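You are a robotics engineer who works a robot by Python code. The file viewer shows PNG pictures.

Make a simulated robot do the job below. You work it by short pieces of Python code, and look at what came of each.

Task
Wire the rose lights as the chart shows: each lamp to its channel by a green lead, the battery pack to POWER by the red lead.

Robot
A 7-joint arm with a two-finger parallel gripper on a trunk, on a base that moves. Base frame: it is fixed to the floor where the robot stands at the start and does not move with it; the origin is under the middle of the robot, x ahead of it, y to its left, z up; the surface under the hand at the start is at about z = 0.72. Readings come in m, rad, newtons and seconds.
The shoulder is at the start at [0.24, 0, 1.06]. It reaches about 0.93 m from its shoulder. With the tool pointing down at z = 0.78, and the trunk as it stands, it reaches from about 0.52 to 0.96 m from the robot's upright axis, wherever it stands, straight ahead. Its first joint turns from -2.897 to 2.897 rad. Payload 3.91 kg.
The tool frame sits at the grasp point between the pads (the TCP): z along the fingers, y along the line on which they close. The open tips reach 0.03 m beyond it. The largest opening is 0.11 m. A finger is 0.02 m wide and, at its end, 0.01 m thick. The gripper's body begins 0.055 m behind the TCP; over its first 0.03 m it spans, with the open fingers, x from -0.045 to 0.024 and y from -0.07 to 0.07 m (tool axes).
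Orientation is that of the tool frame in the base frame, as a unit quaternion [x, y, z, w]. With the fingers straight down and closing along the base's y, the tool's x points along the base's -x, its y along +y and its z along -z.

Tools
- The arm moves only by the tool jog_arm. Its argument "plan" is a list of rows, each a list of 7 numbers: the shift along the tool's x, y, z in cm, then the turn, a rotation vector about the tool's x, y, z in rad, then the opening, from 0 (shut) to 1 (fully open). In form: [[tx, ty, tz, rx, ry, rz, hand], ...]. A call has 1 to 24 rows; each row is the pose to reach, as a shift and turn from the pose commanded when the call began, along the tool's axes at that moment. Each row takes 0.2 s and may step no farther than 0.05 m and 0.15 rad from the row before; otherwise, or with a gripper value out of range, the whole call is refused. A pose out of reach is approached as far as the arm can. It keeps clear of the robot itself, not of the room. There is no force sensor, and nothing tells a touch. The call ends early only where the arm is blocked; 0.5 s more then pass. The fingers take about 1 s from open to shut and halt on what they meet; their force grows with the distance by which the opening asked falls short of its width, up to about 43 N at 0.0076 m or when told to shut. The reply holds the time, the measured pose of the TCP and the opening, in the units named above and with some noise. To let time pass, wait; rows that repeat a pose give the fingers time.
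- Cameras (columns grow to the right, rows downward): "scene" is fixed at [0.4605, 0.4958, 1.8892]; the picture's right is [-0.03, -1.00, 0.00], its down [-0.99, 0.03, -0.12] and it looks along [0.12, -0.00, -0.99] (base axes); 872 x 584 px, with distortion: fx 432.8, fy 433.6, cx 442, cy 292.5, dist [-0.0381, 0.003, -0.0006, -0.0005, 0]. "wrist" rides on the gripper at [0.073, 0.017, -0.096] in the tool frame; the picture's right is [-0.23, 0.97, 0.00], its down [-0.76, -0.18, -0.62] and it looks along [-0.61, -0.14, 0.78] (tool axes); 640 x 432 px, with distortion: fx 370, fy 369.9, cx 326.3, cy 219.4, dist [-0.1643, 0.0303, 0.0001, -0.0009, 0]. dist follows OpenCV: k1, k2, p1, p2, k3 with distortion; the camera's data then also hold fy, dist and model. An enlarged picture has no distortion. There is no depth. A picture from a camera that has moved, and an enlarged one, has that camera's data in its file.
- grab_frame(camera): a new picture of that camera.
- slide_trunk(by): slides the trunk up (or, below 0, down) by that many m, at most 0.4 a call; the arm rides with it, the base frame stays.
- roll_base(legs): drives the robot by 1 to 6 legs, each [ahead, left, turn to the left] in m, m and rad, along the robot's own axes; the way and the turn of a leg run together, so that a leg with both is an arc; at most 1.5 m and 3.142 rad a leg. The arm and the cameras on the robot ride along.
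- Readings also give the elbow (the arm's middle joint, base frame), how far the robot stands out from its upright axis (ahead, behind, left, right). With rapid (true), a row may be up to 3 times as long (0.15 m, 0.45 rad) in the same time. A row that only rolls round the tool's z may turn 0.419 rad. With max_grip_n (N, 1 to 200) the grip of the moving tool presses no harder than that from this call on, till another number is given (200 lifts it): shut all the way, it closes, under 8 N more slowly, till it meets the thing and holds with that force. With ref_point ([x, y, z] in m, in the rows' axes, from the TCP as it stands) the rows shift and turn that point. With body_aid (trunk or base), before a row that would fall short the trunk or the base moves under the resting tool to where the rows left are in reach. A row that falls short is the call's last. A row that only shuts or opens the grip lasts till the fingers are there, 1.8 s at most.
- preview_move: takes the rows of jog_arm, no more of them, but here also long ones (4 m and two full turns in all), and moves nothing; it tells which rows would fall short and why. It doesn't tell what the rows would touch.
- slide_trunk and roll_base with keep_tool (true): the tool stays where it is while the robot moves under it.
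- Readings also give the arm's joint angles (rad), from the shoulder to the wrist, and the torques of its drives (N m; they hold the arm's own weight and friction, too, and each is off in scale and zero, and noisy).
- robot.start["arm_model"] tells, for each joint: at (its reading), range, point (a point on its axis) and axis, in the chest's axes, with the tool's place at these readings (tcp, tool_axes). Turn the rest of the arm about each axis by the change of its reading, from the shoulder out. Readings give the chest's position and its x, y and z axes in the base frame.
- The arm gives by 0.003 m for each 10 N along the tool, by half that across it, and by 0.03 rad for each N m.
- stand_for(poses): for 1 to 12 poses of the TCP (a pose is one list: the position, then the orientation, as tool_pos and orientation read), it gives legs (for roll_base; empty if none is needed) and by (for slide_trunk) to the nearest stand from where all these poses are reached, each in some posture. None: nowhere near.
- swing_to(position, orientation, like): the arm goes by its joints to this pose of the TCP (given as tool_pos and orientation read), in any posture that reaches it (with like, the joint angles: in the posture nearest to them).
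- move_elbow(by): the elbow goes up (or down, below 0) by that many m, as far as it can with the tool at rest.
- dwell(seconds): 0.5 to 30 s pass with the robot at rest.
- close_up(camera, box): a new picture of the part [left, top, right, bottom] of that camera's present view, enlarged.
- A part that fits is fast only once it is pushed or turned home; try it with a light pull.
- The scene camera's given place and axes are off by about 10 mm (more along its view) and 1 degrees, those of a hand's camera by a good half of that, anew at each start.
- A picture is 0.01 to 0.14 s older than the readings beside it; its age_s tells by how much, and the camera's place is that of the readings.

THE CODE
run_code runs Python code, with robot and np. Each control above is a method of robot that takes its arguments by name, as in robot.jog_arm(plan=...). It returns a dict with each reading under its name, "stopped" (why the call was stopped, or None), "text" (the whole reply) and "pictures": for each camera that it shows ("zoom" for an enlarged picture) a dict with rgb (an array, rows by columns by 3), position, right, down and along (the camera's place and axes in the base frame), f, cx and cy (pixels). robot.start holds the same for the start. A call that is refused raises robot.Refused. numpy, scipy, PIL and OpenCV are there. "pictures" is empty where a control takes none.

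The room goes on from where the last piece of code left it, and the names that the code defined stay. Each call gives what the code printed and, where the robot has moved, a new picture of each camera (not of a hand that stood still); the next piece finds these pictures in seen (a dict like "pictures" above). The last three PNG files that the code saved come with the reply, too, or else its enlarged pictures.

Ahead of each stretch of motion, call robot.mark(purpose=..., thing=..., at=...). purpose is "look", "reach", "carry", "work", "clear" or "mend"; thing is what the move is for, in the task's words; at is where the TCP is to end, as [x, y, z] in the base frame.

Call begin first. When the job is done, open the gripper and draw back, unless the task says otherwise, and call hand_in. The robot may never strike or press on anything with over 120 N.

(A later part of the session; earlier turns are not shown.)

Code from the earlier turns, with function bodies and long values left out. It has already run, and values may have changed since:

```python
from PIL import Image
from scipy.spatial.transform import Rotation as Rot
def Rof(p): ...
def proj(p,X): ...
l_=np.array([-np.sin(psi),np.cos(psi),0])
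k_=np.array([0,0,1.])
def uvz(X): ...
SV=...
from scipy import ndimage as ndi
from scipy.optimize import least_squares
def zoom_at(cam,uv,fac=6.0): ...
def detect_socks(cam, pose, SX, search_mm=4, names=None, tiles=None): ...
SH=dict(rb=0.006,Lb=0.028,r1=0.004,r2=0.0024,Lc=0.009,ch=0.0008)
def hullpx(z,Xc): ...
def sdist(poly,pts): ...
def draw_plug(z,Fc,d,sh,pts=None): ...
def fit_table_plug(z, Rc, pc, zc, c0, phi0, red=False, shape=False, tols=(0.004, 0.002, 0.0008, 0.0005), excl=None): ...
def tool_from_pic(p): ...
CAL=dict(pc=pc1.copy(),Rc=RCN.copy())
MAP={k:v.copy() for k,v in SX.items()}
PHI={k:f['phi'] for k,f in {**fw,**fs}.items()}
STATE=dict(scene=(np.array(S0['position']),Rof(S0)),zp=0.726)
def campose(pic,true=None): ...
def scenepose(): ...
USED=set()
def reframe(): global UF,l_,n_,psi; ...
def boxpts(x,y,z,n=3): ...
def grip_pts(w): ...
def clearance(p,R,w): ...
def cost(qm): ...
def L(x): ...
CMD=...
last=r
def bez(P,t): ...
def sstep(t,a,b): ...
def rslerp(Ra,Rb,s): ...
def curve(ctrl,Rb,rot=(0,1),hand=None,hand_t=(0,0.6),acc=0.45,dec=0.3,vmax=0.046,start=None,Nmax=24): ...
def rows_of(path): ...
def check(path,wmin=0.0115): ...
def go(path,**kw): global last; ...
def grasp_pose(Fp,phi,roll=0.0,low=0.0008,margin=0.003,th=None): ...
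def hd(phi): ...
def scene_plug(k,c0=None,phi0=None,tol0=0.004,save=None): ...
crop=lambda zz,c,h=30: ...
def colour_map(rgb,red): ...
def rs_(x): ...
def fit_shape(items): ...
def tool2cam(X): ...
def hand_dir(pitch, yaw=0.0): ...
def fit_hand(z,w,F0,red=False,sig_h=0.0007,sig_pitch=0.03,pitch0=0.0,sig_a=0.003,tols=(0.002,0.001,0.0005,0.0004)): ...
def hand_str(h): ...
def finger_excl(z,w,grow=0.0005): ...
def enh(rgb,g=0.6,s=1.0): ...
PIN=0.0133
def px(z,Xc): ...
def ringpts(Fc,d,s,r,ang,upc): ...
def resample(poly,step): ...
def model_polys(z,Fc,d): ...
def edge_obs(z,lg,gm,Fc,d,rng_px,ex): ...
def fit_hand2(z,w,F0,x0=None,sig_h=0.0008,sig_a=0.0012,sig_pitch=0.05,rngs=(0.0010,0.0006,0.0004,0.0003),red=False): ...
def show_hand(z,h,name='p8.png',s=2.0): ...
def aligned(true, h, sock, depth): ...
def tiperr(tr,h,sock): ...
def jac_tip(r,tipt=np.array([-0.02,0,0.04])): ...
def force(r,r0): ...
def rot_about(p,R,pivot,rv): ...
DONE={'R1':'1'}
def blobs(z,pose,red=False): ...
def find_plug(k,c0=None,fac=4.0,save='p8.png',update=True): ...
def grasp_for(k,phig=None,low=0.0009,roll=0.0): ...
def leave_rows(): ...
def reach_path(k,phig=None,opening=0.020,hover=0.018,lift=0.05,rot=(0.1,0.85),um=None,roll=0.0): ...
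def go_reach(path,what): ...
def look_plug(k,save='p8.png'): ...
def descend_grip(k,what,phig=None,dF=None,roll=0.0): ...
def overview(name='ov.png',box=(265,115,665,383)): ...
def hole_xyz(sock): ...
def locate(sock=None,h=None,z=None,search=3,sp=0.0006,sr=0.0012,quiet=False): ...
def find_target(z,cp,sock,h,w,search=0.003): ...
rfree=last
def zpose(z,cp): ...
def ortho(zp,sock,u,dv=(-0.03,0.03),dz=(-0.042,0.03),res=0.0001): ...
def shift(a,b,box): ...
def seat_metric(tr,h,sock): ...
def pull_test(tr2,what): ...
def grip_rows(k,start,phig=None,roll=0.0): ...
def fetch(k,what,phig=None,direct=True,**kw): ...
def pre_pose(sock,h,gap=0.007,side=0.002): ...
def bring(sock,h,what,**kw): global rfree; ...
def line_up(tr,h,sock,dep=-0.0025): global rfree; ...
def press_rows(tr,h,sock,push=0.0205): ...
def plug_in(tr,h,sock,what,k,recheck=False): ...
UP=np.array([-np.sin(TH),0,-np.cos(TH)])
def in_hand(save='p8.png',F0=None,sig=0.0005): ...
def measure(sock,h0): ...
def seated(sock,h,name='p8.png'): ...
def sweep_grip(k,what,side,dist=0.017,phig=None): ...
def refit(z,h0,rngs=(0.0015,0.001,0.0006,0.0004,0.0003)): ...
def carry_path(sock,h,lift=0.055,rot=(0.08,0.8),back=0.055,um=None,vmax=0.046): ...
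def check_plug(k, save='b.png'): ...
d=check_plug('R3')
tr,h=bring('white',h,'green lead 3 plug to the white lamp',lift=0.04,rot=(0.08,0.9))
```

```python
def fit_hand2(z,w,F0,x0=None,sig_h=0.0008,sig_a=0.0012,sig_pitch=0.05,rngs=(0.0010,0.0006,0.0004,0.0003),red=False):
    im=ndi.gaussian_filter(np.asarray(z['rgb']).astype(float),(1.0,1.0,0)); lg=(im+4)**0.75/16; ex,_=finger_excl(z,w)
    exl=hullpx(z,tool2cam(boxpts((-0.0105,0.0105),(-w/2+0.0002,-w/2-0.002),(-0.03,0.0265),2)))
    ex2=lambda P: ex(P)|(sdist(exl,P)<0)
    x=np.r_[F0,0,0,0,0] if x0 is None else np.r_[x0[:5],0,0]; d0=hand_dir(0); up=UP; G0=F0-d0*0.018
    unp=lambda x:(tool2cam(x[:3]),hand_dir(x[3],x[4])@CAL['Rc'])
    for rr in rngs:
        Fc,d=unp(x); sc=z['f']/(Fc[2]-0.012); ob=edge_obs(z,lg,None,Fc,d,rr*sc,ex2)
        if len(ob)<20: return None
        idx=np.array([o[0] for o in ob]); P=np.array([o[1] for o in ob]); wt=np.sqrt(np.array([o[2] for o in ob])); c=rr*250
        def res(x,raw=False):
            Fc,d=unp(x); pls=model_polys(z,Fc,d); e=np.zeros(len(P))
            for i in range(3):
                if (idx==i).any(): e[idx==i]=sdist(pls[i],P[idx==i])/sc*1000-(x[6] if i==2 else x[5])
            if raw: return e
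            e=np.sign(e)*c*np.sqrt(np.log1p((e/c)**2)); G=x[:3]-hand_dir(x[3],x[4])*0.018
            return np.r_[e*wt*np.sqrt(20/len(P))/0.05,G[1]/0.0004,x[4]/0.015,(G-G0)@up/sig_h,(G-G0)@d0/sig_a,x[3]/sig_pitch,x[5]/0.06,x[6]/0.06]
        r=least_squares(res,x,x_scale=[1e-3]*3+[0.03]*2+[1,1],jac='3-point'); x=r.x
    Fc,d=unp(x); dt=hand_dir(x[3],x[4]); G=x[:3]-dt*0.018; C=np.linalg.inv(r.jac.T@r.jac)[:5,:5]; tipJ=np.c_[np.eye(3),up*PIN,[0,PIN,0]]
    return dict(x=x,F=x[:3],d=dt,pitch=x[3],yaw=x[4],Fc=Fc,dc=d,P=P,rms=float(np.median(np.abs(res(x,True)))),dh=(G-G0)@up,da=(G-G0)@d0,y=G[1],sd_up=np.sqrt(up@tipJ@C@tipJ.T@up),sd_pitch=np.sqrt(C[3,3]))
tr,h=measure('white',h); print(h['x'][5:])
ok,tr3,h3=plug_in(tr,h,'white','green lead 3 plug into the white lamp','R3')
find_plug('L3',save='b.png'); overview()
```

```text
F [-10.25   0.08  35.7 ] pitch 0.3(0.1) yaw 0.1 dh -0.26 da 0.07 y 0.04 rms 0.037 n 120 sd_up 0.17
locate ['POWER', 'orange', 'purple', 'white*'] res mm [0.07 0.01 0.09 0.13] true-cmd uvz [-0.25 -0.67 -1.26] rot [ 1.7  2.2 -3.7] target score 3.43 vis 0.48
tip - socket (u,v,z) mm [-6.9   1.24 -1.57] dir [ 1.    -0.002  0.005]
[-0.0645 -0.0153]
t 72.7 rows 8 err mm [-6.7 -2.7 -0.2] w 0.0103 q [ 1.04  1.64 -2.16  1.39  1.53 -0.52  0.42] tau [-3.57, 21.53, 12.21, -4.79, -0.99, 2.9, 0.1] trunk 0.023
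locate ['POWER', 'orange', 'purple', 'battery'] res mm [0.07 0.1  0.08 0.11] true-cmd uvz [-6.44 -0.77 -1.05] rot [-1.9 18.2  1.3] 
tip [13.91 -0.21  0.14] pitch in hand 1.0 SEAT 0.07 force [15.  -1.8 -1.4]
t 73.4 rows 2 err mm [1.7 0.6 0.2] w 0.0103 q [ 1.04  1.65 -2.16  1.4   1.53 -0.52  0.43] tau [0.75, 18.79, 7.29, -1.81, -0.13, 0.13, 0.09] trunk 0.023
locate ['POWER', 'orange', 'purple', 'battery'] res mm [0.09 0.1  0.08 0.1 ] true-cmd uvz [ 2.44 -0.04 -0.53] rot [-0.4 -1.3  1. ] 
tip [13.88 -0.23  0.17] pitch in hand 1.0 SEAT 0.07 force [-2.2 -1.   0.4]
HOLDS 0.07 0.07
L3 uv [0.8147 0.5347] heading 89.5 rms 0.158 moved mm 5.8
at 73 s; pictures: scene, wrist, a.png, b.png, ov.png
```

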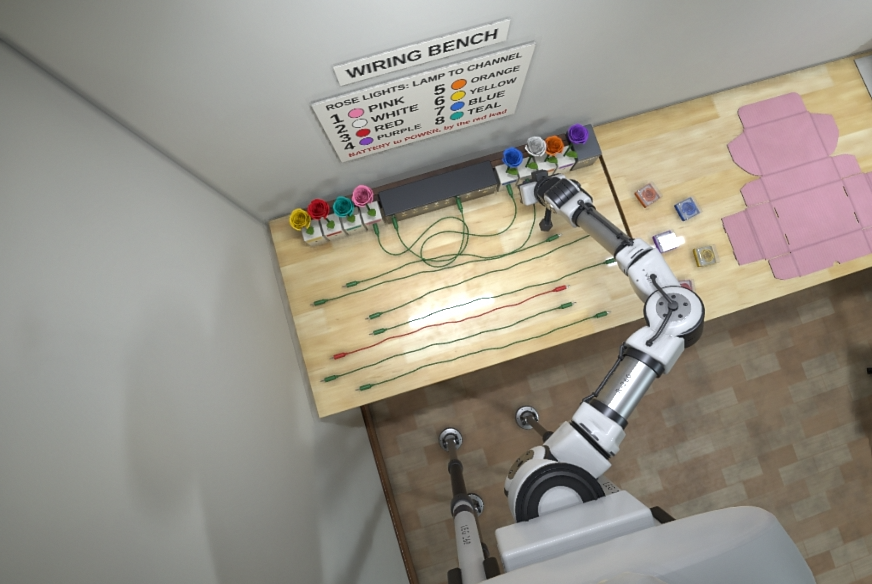

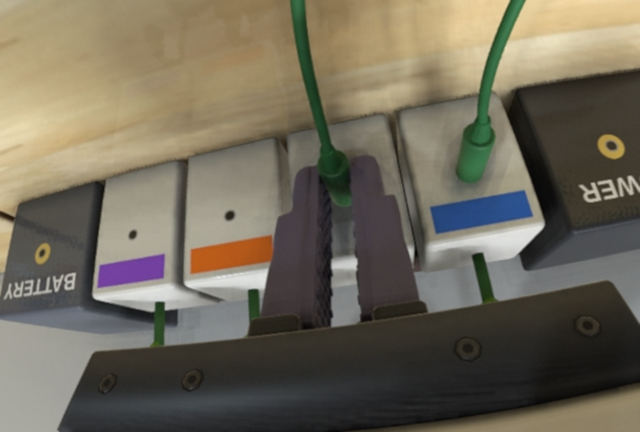

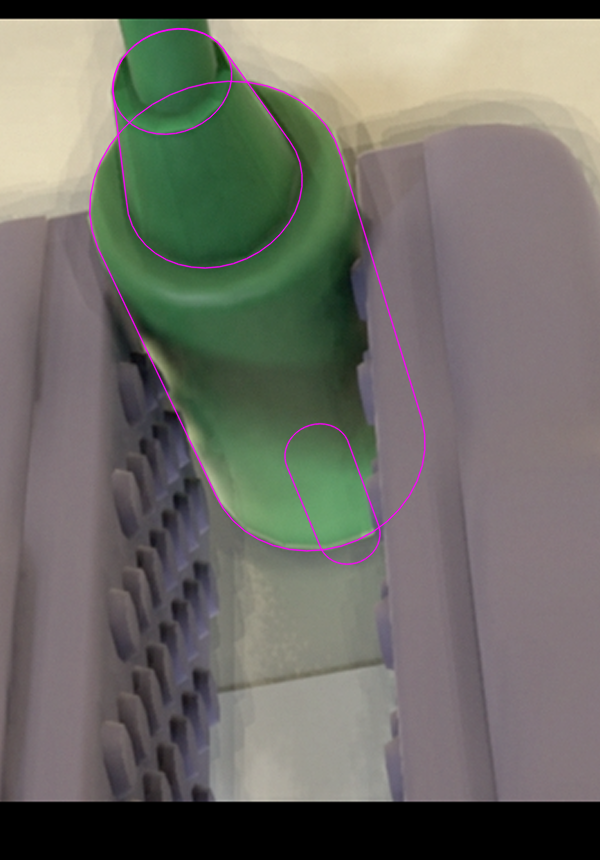

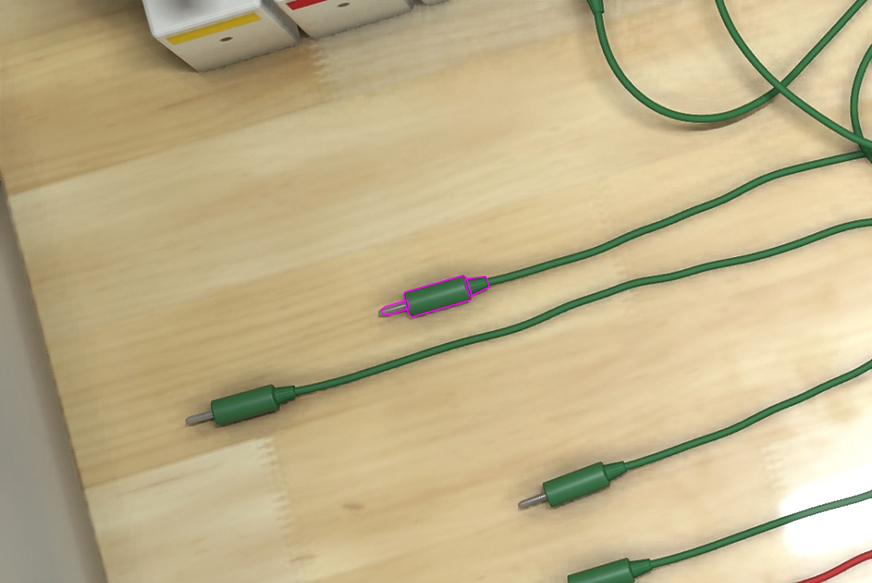

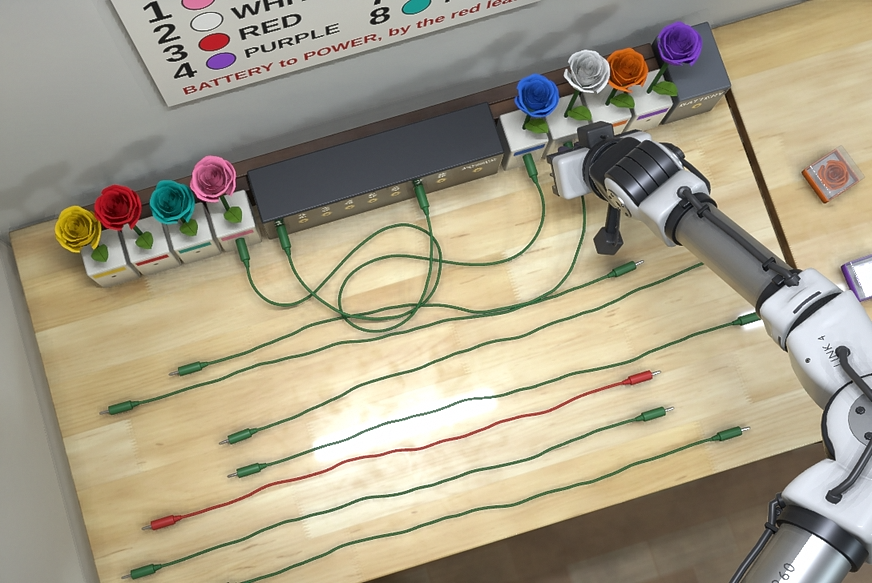

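```python
fetch('L3','green lead 3, left plug',rot=(0.1,0.85)); h=in_hand()
```

```text
22 {'f_table': 0.9, 'b_table': 47.2, 'f_face': 17.0, 'b_face': 27.4, 'wall': 99.7, 'left': 159.0}
t 74.4 rows 1 err mm [-0.2  0.3  0.3] w 0.0202 q [ 1.05  1.65 -2.16  1.4   1.52 -0.52  0.43] tau [-0.36, 19.55, 8.28, -1.85, -0.09, 0.43, 0.03] trunk 0.023
t 79.2 rows 21 err mm [-0.6 -0.5  0.9] w 0.0104 q [ 0.41  1.43 -1.98  1.52  1.76 -0.7  -0.61] tau [-0.01, 17.61, 9.08, 0.86, 0.21, 0.46, 0.09] trunk 0.023
F [-10.72   0.18  35.35] pitch 0.4(0.2) yaw 0.4 dh 0.25 da 0.30 y 0.06 rms 0.033 n 125 sd_up 0.19
at 79 s; pictures: scene, wrist, p8.png
```

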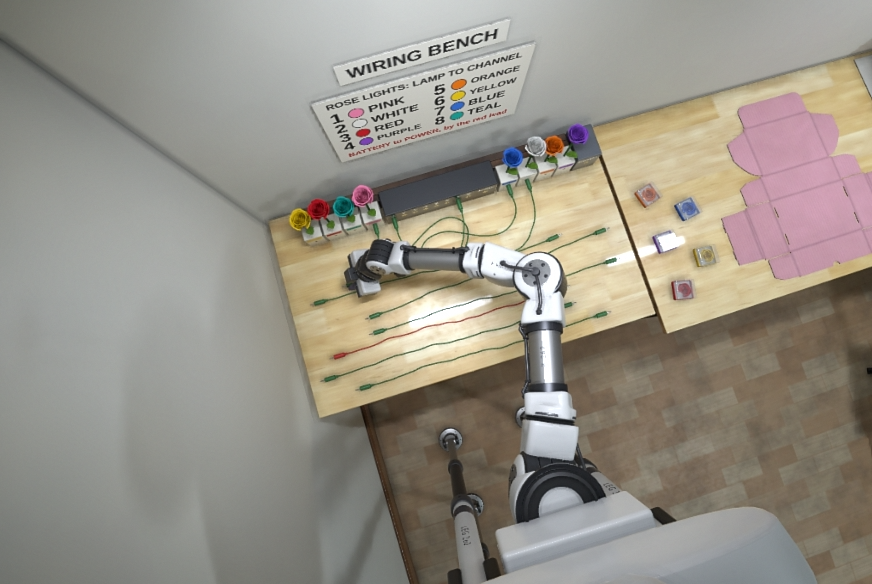

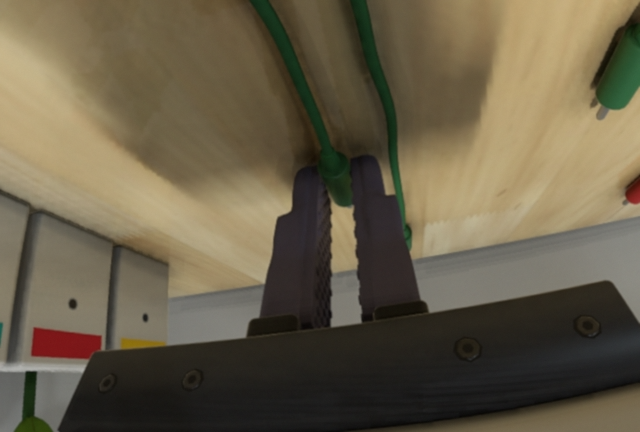

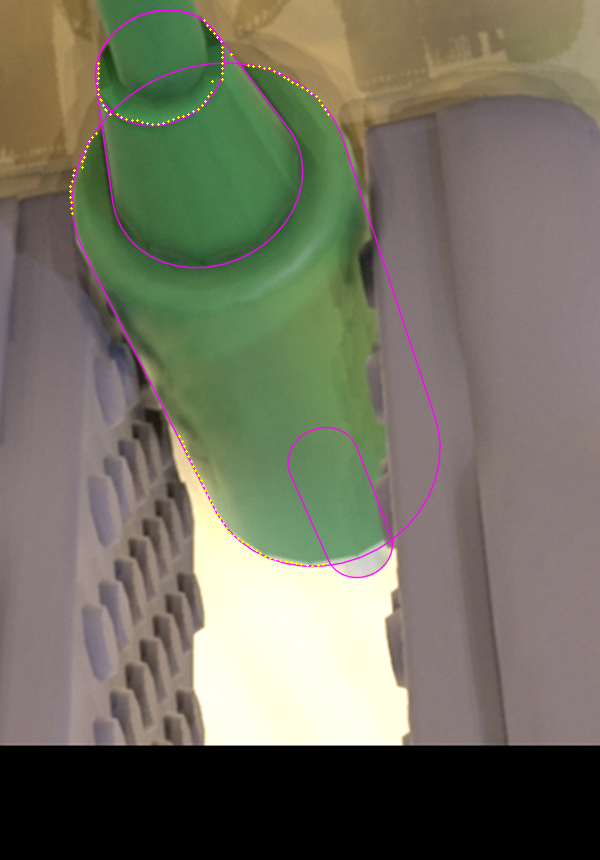

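```python
_clear0=clearance
def plug_gap(X,skip=None):
    X=uvz(X); best=1
    for s in USED:
        if s==skip: continue
        c=uvz(MAP[s])[0]; du=np.clip((UF-0.05)-X[:,0],0,None); rad=np.where(X[:,0]>UF-0.03,0.006,0.0035)
        best=min(best,(np.sqrt(du**2+(X[:,1]-c[1])**2+(X[:,2]-c[2])**2)-rad).min())
    return best
def path_plug_gap(path,h=None,skip=None):
    full=[tuple(CMD)]+list(path); g=1
    for a,b in zip(full[:-1],full[1:]):
        for s in (0.33,0.66,1.0):
            p=a[0]+(b[0]-a[0])*s; R=rslerp(a[1],b[1],np.array([s]))[0]; w=max(0.0105,a[2]*0.11,b[2]*0.11)
            X=np.vstack([boxpts((-0.01,0.01),(sg*w/2,sg*(w/2+0.009)),(0.003,0.03),5) for sg in (1,-1)]+list(grip_pts(w)))
            g=min(g,plug_gap(X@R.T+p,skip))
            if h is not None: g=min(g,plug_gap((h['F']+np.outer(np.linspace(-0.035,0.0133,8),h['d']))@R.T+p,skip)-0.006)
    return round(g*1000,1)
def bring(sock,h,what,**kw):
    global rfree
    path=carry_path(sock,h,**kw); c=check(path); g=path_plug_gap(path,h); print(len(path),{a:float(b) for a,b in c.items()},'plug gap',g)
    assert c['b_face']>6 and c['f_face']>6 and c['left']>0 and g>5
    pv=robot.preview_move(plan=rows_of(path[:24]))['text']; assert 'every row' in pv, pv
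    robot.mark(purpose='carry',thing=what,at=L(path[-1][0])); go(path); rfree=last
    return measure(sock,h)
tr,h=bring('2',h,'green lead 3 plug to channel 2',lift=0.055,rot=(0.05,0.85))
```

```text
16 {'f_table': 16.9, 'b_table': 63.2, 'f_face': 23.3, 'b_face': 33.9, 'wall': 106.0, 'left': 160.2} plug gap 7.0
t 82.9 rows 16 err mm [-0.4  0.4  0.9] w 0.0103 q [ 0.6   1.54 -2.    1.7   0.91 -0.98  1.4 ] tau [0.09, 16.69, 9.07, -0.03, -0.53, 0.14, 0.01] trunk 0.023
F [-10.44   0.15  35.3 ] pitch 0.2(0.1) yaw 0.3 dh 0.23 da 0.03 y 0.06 rms 0.036 n 114 sd_up 0.17
locate ['teal', '4', '5', '6'] res mm [0.03 0.04 0.03 0.02] true-cmd uvz [-0.53  0.42 -0.28] rot [ 1.7  2.5 -1.5] target score 4.20 vis 0.45
tip - socket (u,v,z) mm [-7.86  2.36 -0.52] dir [ 1.    -0.003 -0.007]
at 83 s; pictures: scene, wrist, p8.png
```

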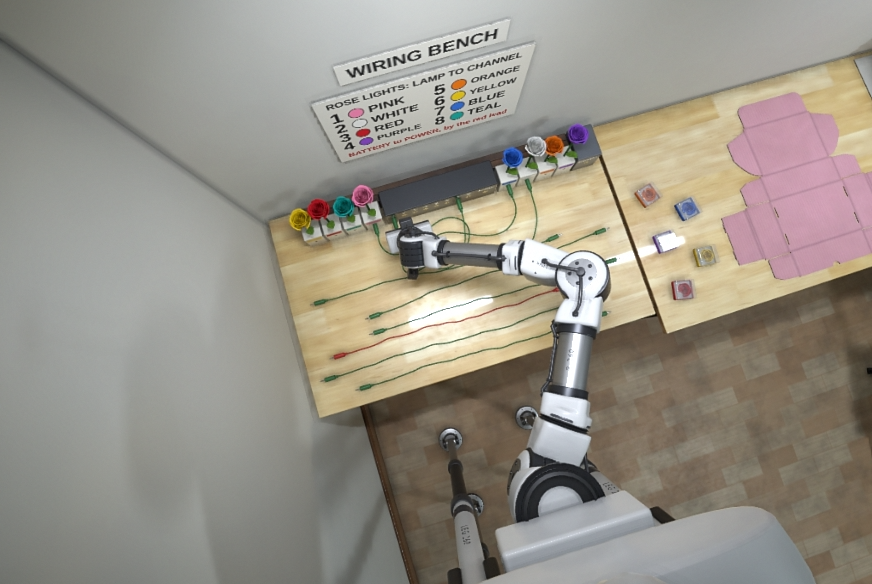

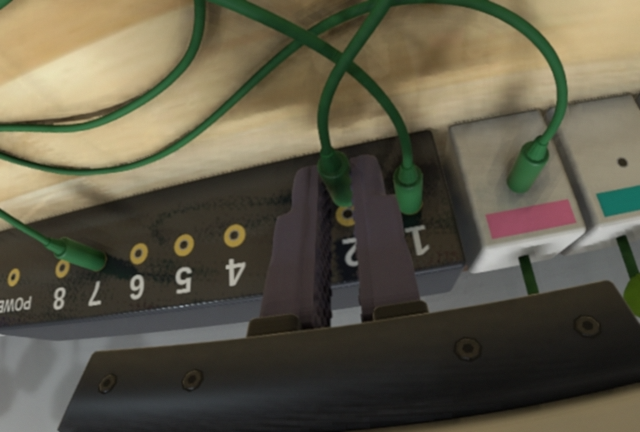

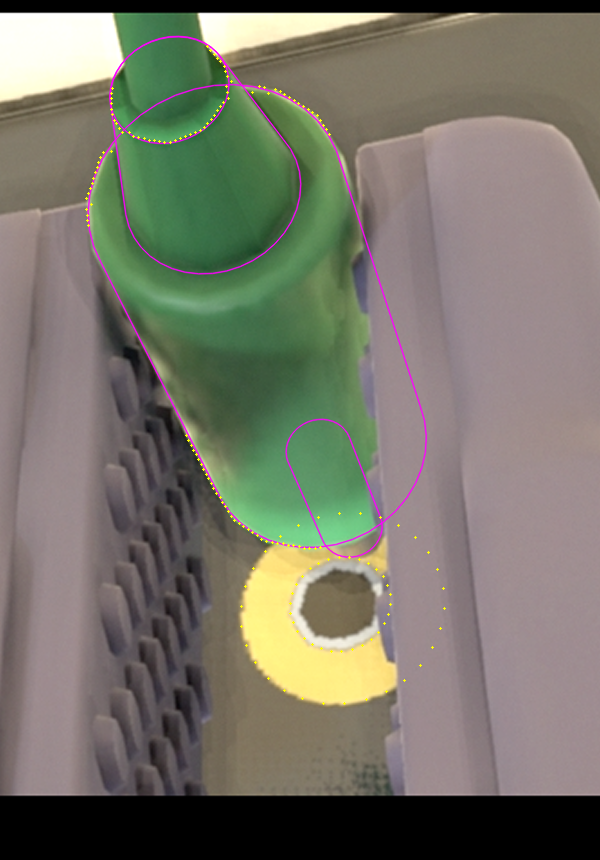

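```python
def locate(sock=None,h=None,z=None,search=3,sp=0.0006,sr=0.0012,quiet=False):
    pic=robot.grab_frame(camera='wrist')['pictures']['wrist']; pt,Rt=tool_from_pic(pic); pt=(pt+np.array(last['tool_pos']))/2
    if sock is not None: pt=(2*pt+CMD[0]-k_*0.0008)/3
    cp=campose(pic,(pt,Rt)); cand={k:MAP[k] for k in SV if k not in USED and k!=sock and np.linalg.norm(MAP[k]-cp['position'])<0.3}
    ob=detect_socks('wrist',cp,cand,search); ks=list(ob); X=[MAP[k] for k in ks]; N=[ob[k]['n'] for k in ks]; tg=None
    if sock is not None:
        tg=find_target(z,cp,sock,h,last['width'])
        if tg['vis']>0.28 and tg['score']>2.0: ks.append(sock+'*'); X.append(hole_xyz(sock)); N.append(tg['n'])
    X=np.array(X).reshape(-1,3); N=np.array(N).reshape(-1,2)
    def pose(x): return pt+x[:3],Rot.from_rotvec(x[3:]).as_matrix()@Rt
    def res(x):
        p,R=pose(x); c=(X-p-R@CAL['pc'])@(R@CAL['Rc']); return np.r_[((c[:,:2]/c[:,2:]-N)*c[:,2:]/0.0001).ravel(),x[:3]/sp,x[3:]/sr]
    r=least_squares(res,np.zeros(6),x_scale=1e-3,loss='soft_l1',f_scale=2); tr=pose(r.x)
    if not quiet: print('locate',ks,'res mm',(np.linalg.norm(r.fun[:-6].reshape(-1,2),axis=1)*0.1).round(2) if ks else None,'true-cmd uvz',(uvz(tr[0]-CMD[0])[0]*1000).round(2),'rot',(uvz(Rot.from_matrix(tr[1]@CMD[1].T).as_rotvec())[0]*1000).round(1),'' if tg is None else 'target score %.2f vis %.2f'%(tg['score'],tg['vis']))
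    return tr,tg
ok,tr3,h3=plug_in(tr,h,'2','green lead 3 plug into channel 2','L3')
find_plug('L4',save='b.png'); find_plug('R4',save=None); overview()
```

```text
t 84.6 rows 8 err mm [-7.6 -0.5  0.1] w 0.0103 q [ 0.58  1.52 -1.99  1.62  0.94 -0.96  1.33] tau [-0.1, 21.3, 12.6, -5.06, -3.1, 1.69, 0.1] trunk 0.023
locate ['4', '5', '6'] res mm [0.01 0.02 0.02] true-cmd uvz [-7.67  0.65  0.09] rot [-0.8 17.9 -5.3] 
tip [12.91 -0.    0.59] pitch in hand 1.0 SEAT 0.42 force [17.8  2.7 -1.6]
t 85.4 rows 2 err mm [ 2.2  1.5 -0.6] w 0.0103 q [ 0.58  1.52 -2.    1.63  0.93 -0.95  1.35] tau [0.32, 17.12, 8.13, 1.04, -0.07, -0.24, 0.13] trunk 0.023
locate ['4', '5', '6'] res mm [0.02 0.02 0.01] true-cmd uvz [ 2.52 -0.21 -0.7 ] rot [ 0.  -4.7  2. ] 
tip [13.04 -0.1   0.62] pitch in hand 1.1 SEAT 0.46 force [-4.5 -1.3  2.2]
HOLDS 0.42 0.46
L4 uv [0.7922 0.6307] heading 88.9 rms 0.124 moved mm 0.2
R4 uv [ 0.7782 -0.0315] heading -83.6 rms 0.192 moved mm 1.7
at 85 s; pictures: scene, wrist, a.png, b.png, ov.png
```

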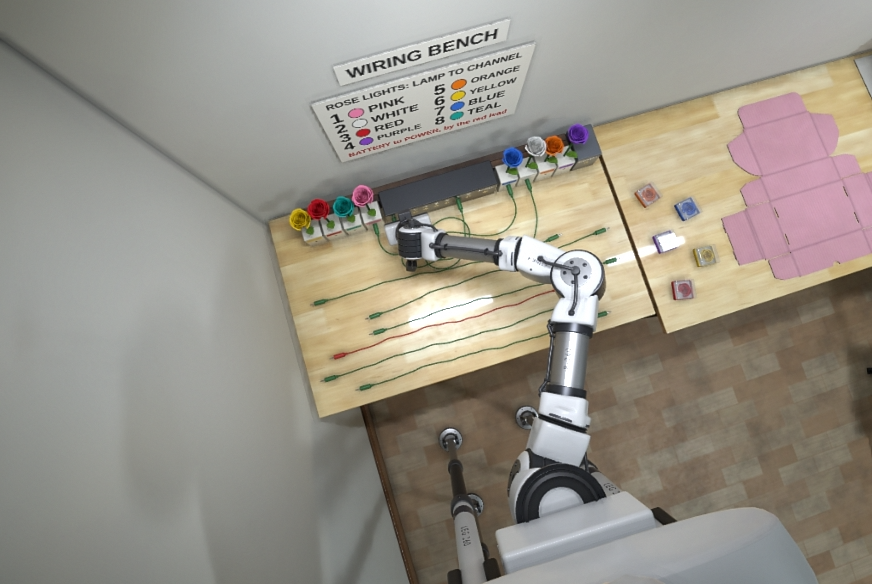

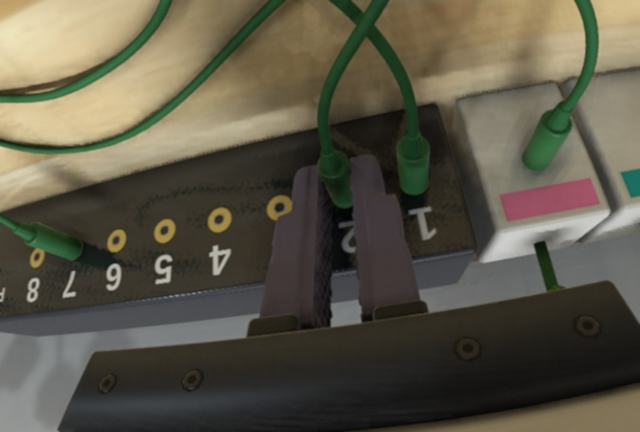

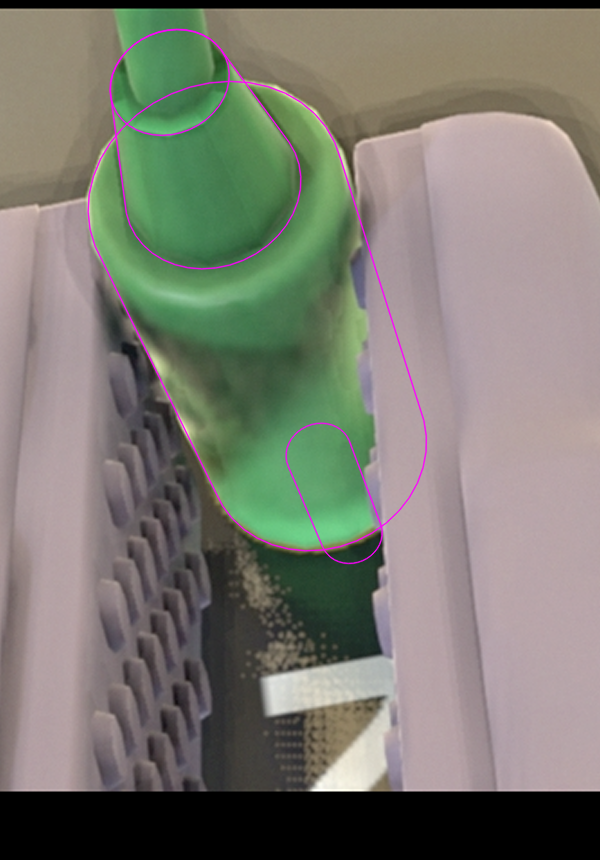

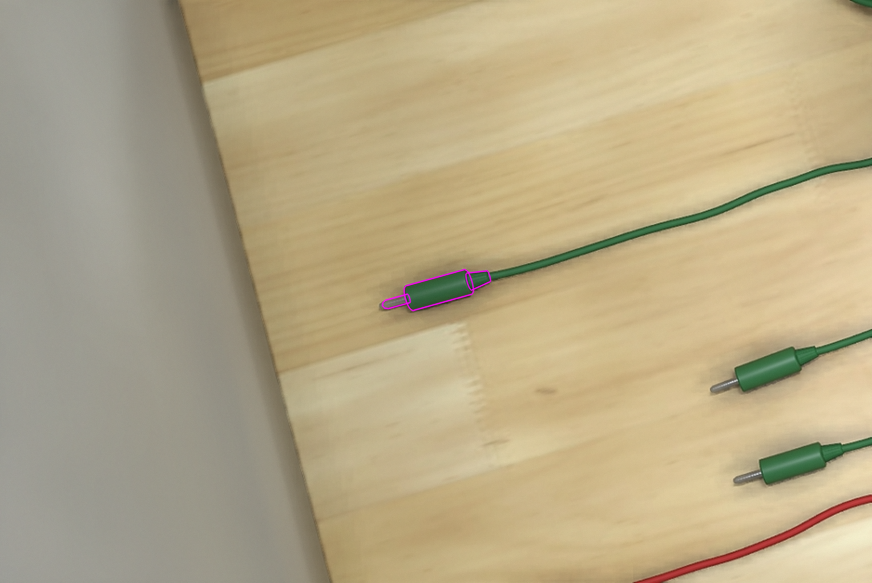

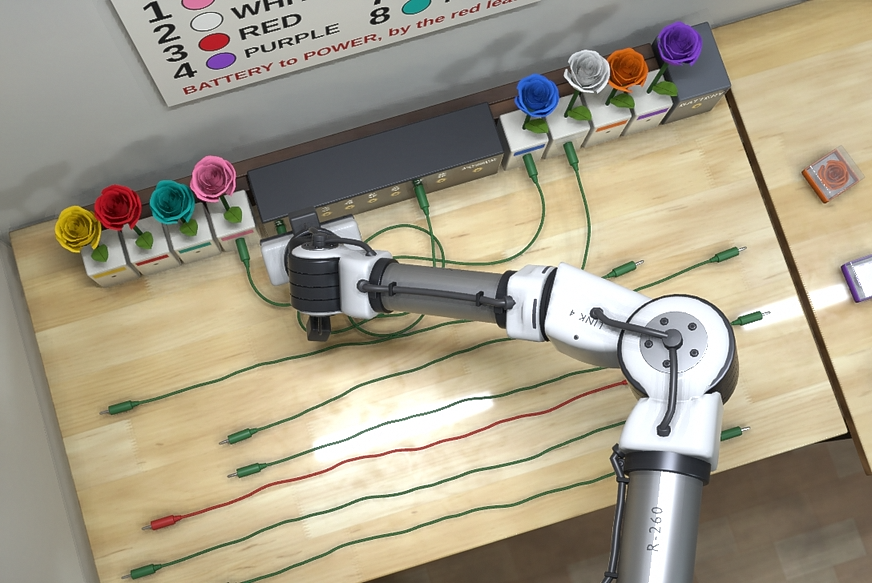

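```python
def fetch(k,what,phig=None,direct=True,**kw):
    path=reach_path(k,phig,**kw)
    if direct: path=path+grip_rows(k,path[-1],phig,kw.get('roll',0.0))
    c=check(path[2:]); g=path_plug_gap(path,skip=list(DONE.values())[-1]); print(len(path),{a:float(b) for a,b in c.items()},'plug gap',g)
    assert c['b_face']>6 and c['f_face']>6 and c['f_table']>0.5 and c['left']>0 and g>3
    pv=robot.preview_move(plan=rows_of(path[:24]))['text']; assert 'every row' in pv, pv
    robot.mark(purpose='clear',thing='plug just seated',at=L(path[0][0])); go(path[:1])
    robot.mark(purpose='reach',thing=what,at=L(path[-1][0])); rest=path[1:]
    if len(rest)>24 and direct: go(rest[:-4]); go(rest[-4:])
    else: go(rest)
def good_grip(h): return h is not None and 0.0095<last['width']<0.0112 and h['rms']<0.07 and abs(h['pitch'])<0.06 and abs(h['dh'])<0.0016
fetch('L4','green lead 4, left plug'); h=in_hand('c.png')
if good_grip(h): tr,h=bring('teal',h,'green lead 4 plug to the teal lamp',lift=0.045,rot=(0.05,0.88))
```

```text
21 {'f_table': 0.9, 'b_table': 47.2, 'f_face': 17.4, 'b_face': 28.1, 'wall': 100.1, 'left': 62.9} plug gap 5.0
t 86.2 rows 1 err mm [ 0.4  1.3 -0.3] w 0.0204 q [ 0.58  1.52 -2.    1.63  0.94 -0.95  1.34] tau [-0.36, 17.83, 9.01, -0.04, -0.37, 0.03, 0.03] trunk 0.023
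t 91.1 rows 20 err mm [ 0.3 -0.1 -0.1] w 0.0102 q [ 0.19  1.42 -1.97  1.44  1.67 -0.67 -0.4 ] tau [-0.23, 17.33, 9.06, 0.56, 0.15, 0.48, 0.06] trunk 0.023
F [-10.45   0.02  35.37] pitch 0.2(0.2) yaw -0.0 dh 0.16 da 0.07 y 0.03 rms 0.034 n 123 sd_up 0.19
16 {'f_table': 14.8, 'b_table': 61.1, 'f_face': 23.6, 'b_face': 34.6, 'wall': 106.3, 'left': 63.8} plug gap 35.9
t 94.7 rows 16 err mm [-1.2  0.   0.5] w 0.0102 q [ 0.28  1.5  -1.96  1.54  0.94 -1.08  1.5 ] tau [-0.04, 18.34, 8.74, 0.41, -0.59, -0.04, 0.11] trunk 0.023
F [-10.47   0.11  35.47] pitch 0.3(0.1) yaw 0.2 dh 0.04 da 0.14 y 0.04 rms 0.048 n 115 sd_up 0.17
locate ['yellow', 'red', '3', '4', 'teal*'] res mm [0.08 0.06 0.08 0.03 0.09] true-cmd uvz [-0.1   1.09 -0.37] rot [-0.4  3.4  2.4] target score 3.40 vis 0.76
tip - socket (u,v,z) mm [-7.11  3.32 -0.55] dir [ 1.     0.007 -0.001]
at 95 s; pictures: scene, wrist, c.png, p8.png
```

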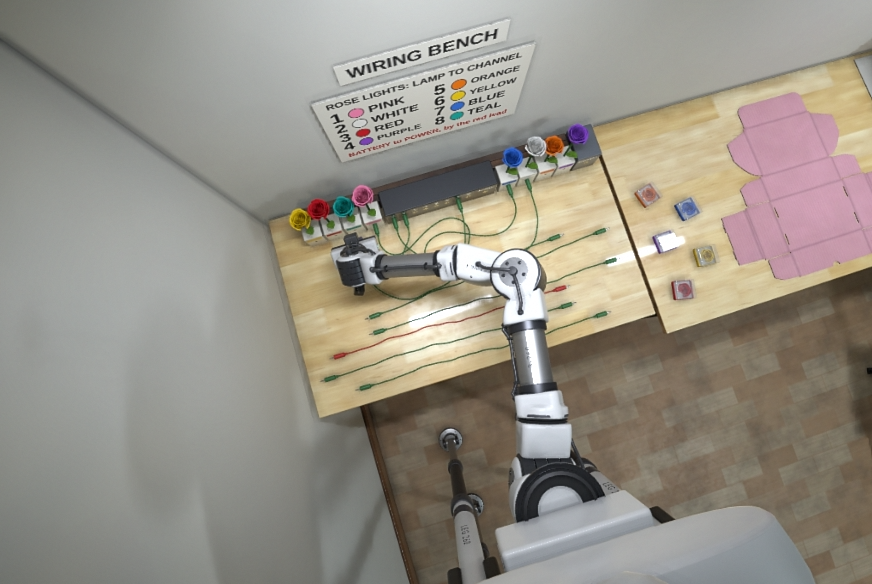

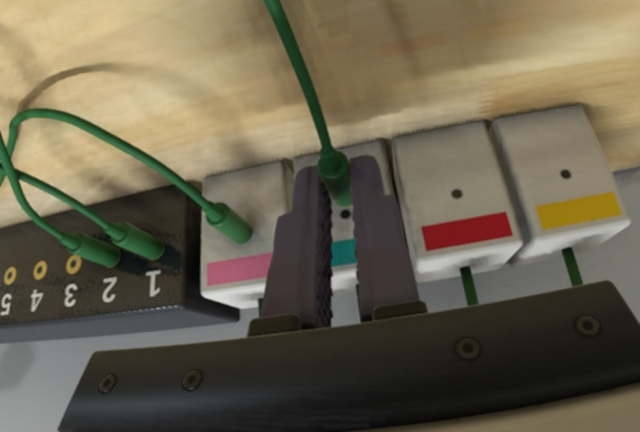

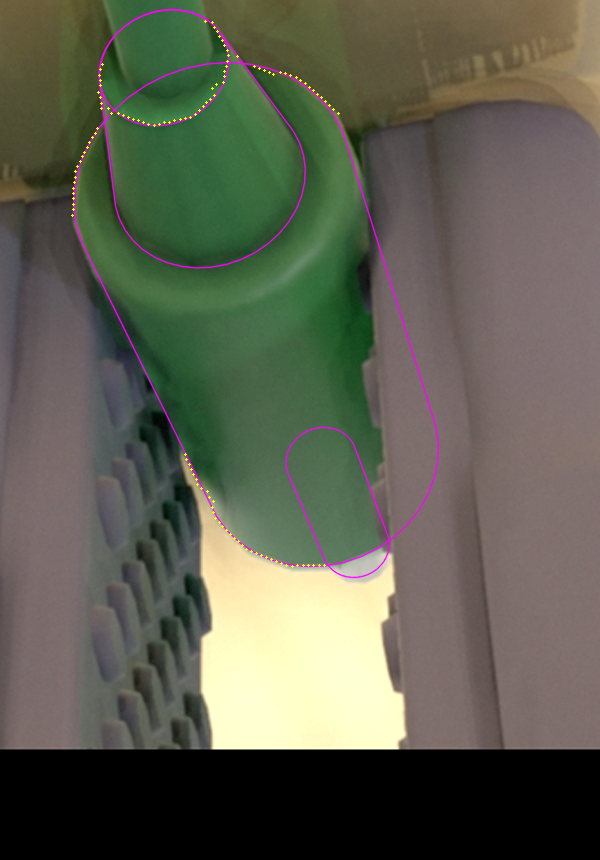

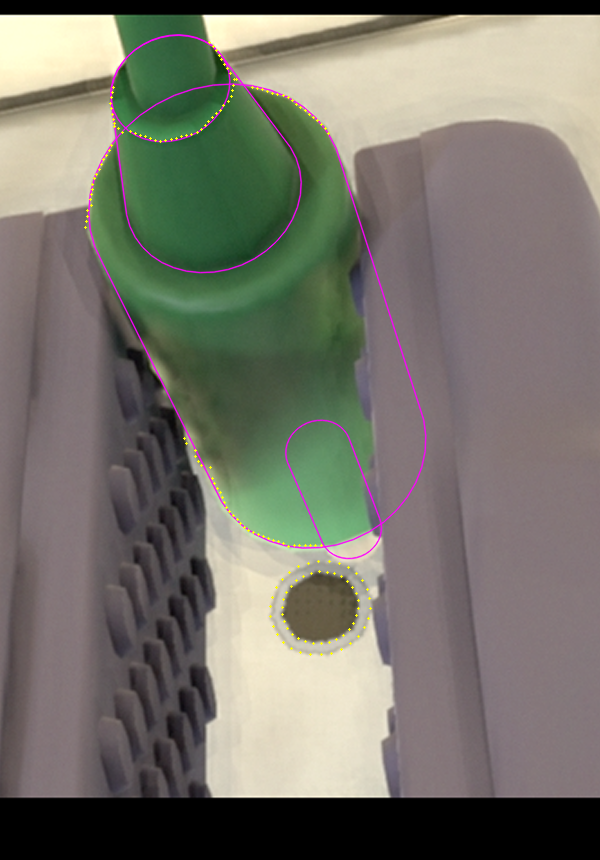

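```python
def press_rows(tr,h,sock,push=0.020):
    e=tiperr(tr,h,sock)[0]/1000; deps=([-0.0035] if e<-0.0045 else [])+[-0.0005,0.0035,0.0085,0.0135,0.0175,push,push]; path=[]
    off=l_*0.35*((tr[0]-CMD[0])@l_)
    for dep in deps:
        p,R=aligned(tr,h,sock,dep); s=np.clip((dep-0.010)/0.0095,0,1); p,R=rot_about(p,R,p+R@h['F'],-l_*0.012*s); path.append((p+off,R,0.0))
    return path
ok,tr3,h3=plug_in(tr,h,'teal','green lead 4 plug into the teal lamp','L4')
find_plug('R4',save='b.png'); overview()
```

```text
t 96.4 rows 8 err mm [-5.6 -1.5  0.8] w 0.0102 q [ 0.26  1.49 -1.95  1.45  0.97 -1.05  1.45] tau [1.04, 21.59, 10.24, -5.21, -2.62, 0.84, 0.01] trunk 0.023
locate ['yellow', 'red', '3', '4'] res mm [0.06 0.05 0.03 0.03] true-cmd uvz [-5.86  0.97 -0.24] rot [-1.8 14.7  0.2] 
tip [13.95 -0.12  0.2 ] pitch in hand 0.8 SEAT 0.2 force [15.1  2.7 -3.7]
t 97.1 rows 2 err mm [ 2.6 -0.2  0.5] w 0.0102 q [ 0.27  1.49 -1.95  1.46  0.96 -1.06  1.45] tau [-0.73, 17.19, 7.83, 1.42, 0.23, -0.13, 0.09] trunk 0.023
locate ['yellow', 'red', '3', '4'] res mm [0.07 0.09 0.04 0.04] true-cmd uvz [ 2.3  -0.14 -0.52] rot [ 0.7 -3.2  1.1] 
tip [13.83 -0.19  0.25] pitch in hand 0.7 SEAT 0.17 force [-3.5 -0.2 -0.5]
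HOLDS 0.2 0.17
R4 uv [ 0.7781 -0.0358] heading -86.0 rms 0.197 moved mm 4.3
at 97 s; pictures: scene, wrist, a.png, b.png, ov.png
```

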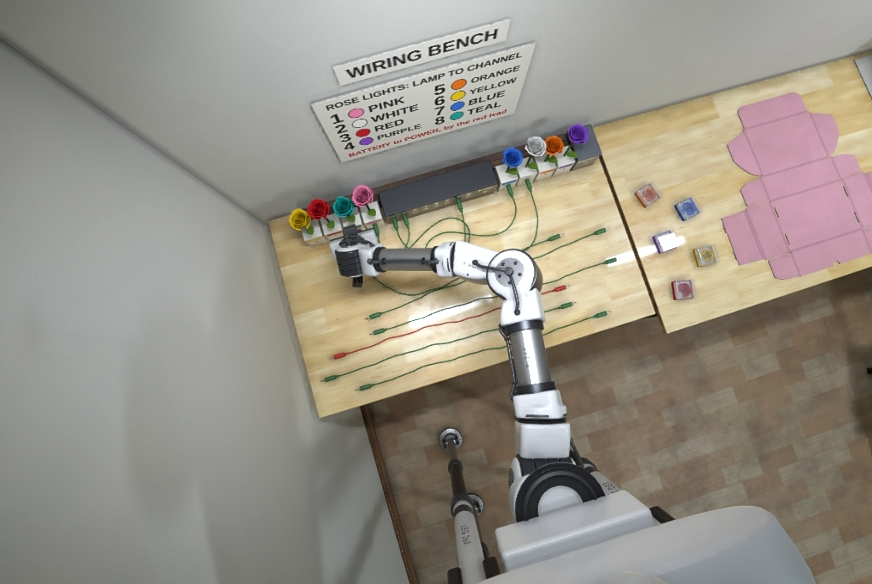

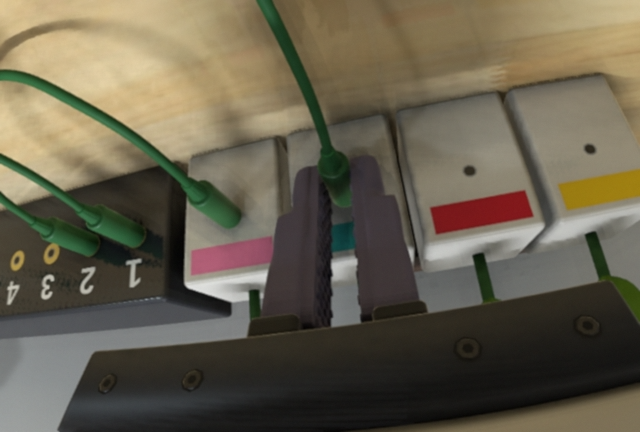

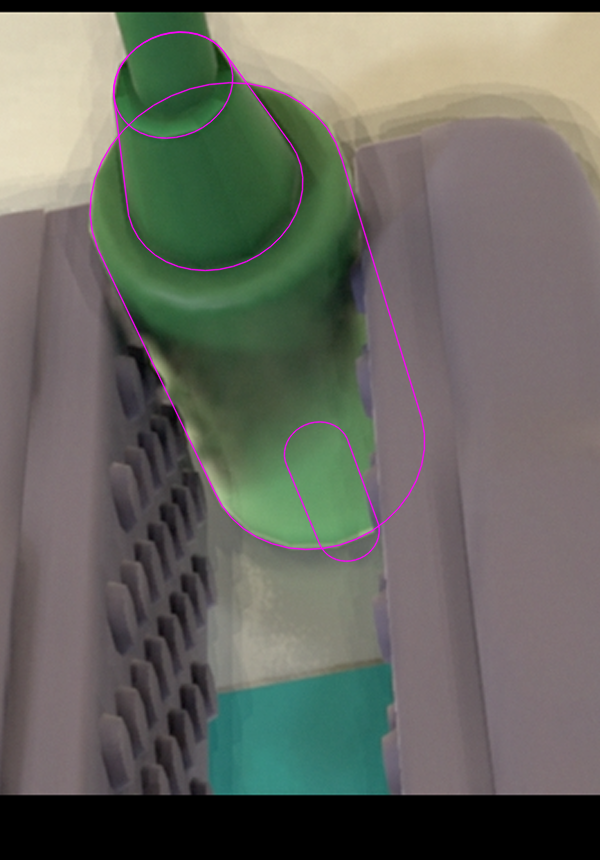

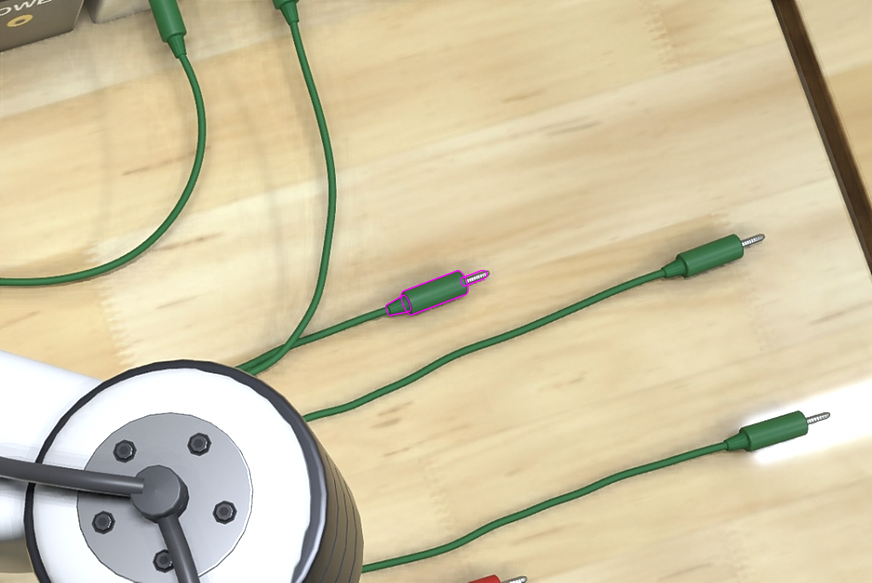

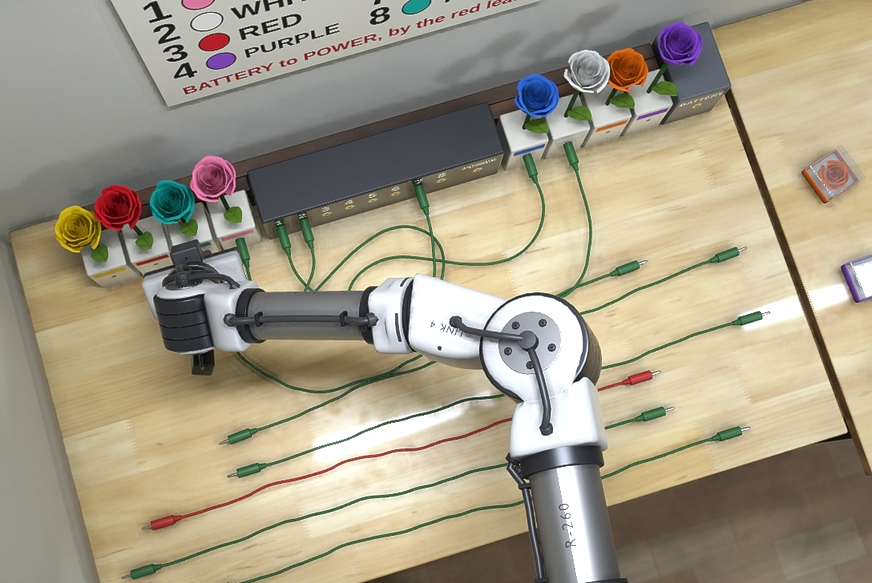

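```python
fetch('R4','green lead 4, right plug',rot=(0.1,0.85)); h=in_hand('c.png'); overview()
```

```text
21 {'f_table': 0.9, 'b_table': 47.2, 'f_face': 17.0, 'b_face': 27.8, 'wall': 99.7, 'left': 168.2} plug gap 29.2
t 97.8 rows 1 err mm [ 0.2 -1.1  0.8] w 0.0202 q [ 0.27  1.49 -1.95  1.47  0.97 -1.06  1.45] tau [-0.24, 18.11, 8.79, -0.23, -0.41, -0.04, 0.03] trunk 0.023
t 102.4 rows 20 err mm [-0.1 -0.9 -0.6] w 0.0101 q [ 1.13  1.51 -2.08  1.67  0.98 -1.36  2.22] tau [-0.09, 17.06, 7.99, 0.38, -0.45, -0.4, 0.06] trunk 0.023
F [-9.79  0.04 35.14] pitch 0.1(0.2) yaw 0.1 dh 0.05 da -0.61 y 0.01 rms 0.032 n 124 sd_up 0.19
at 102 s; pictures: scene, wrist, c.png, ov.png
```

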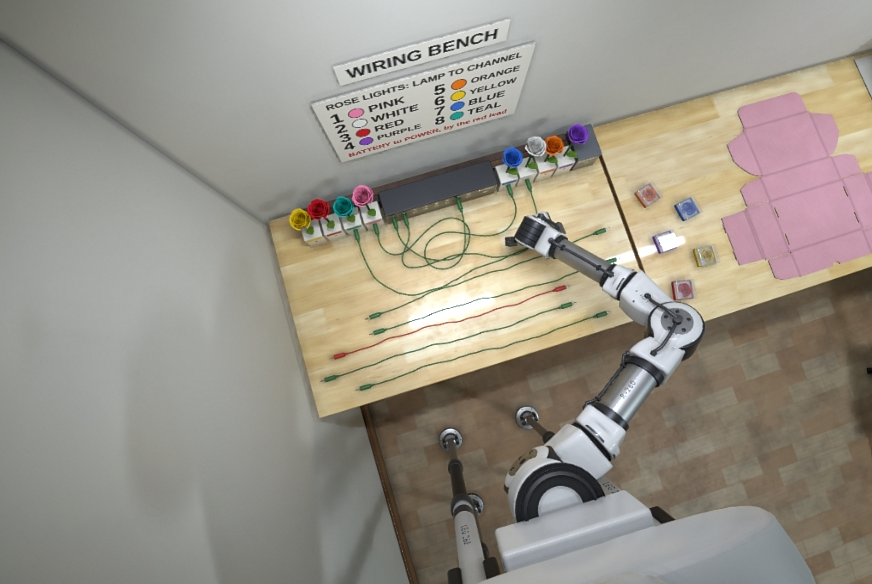

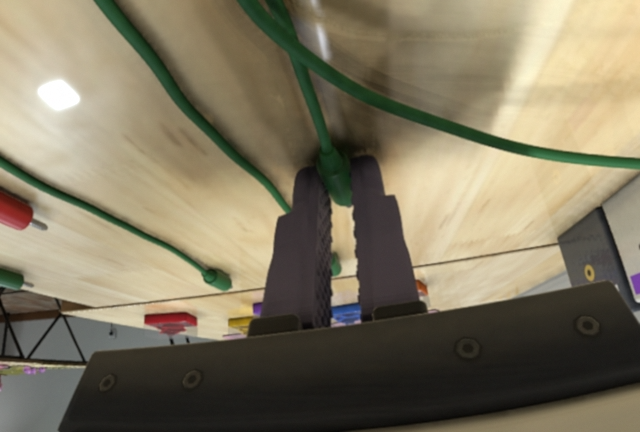

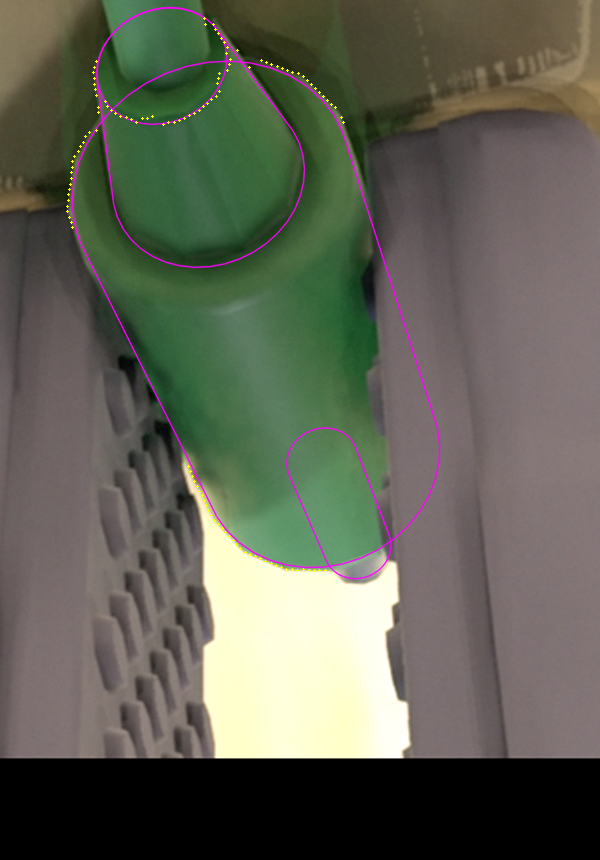

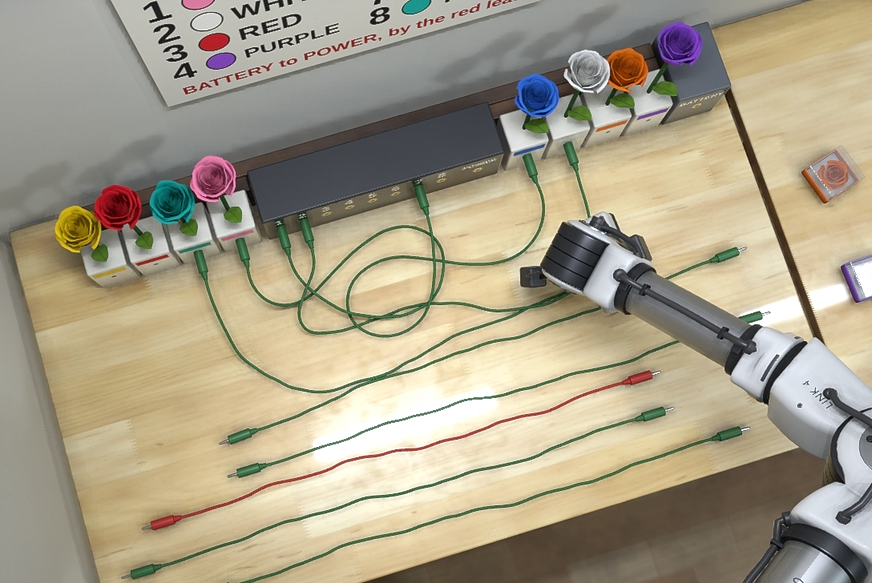

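```python
tr,h=bring('8',h,'green lead 4 plug to channel 8',lift=0.05,rot=(0.03,0.7),um=0.735); overview()
```

```text
17 {'f_table': 12.9, 'b_table': 59.2, 'f_face': 22.4, 'b_face': 33.5, 'wall': 105.1, 'left': 484.4} plug gap 8.2
t 106.2 rows 17 err mm [ 0.3 -1.2  1.1] w 0.0101 q [ 0.88  1.69 -2.17  1.7   1.03 -0.65  1.17] tau [-0.24, 16.95, 8.42, -0.76, -0.34, 0.25, 0.07] trunk 0.023
F [-9.98 -0.11 35.38] pitch 0.8(0.1) yaw -0.1 dh -0.25 da -0.32 y -0.09 rms 0.033 n 114 sd_up 0.16
locate ['4', '5', '6', 'POWER', 'orange', '8*'] res mm [0.04 0.04 0.06 0.17 0.05 0.04] true-cmd uvz [ 0.21 -1.43 -0.27] rot [ 0.3 -1.4 -2.3] target score 4.21 vis 0.33
tip - socket (u,v,z) mm [-6.47  0.3  -0.18] dir [ 1.    -0.005  0.012]
at 106 s; pictures: scene, wrist, p8.png, ov.png
```

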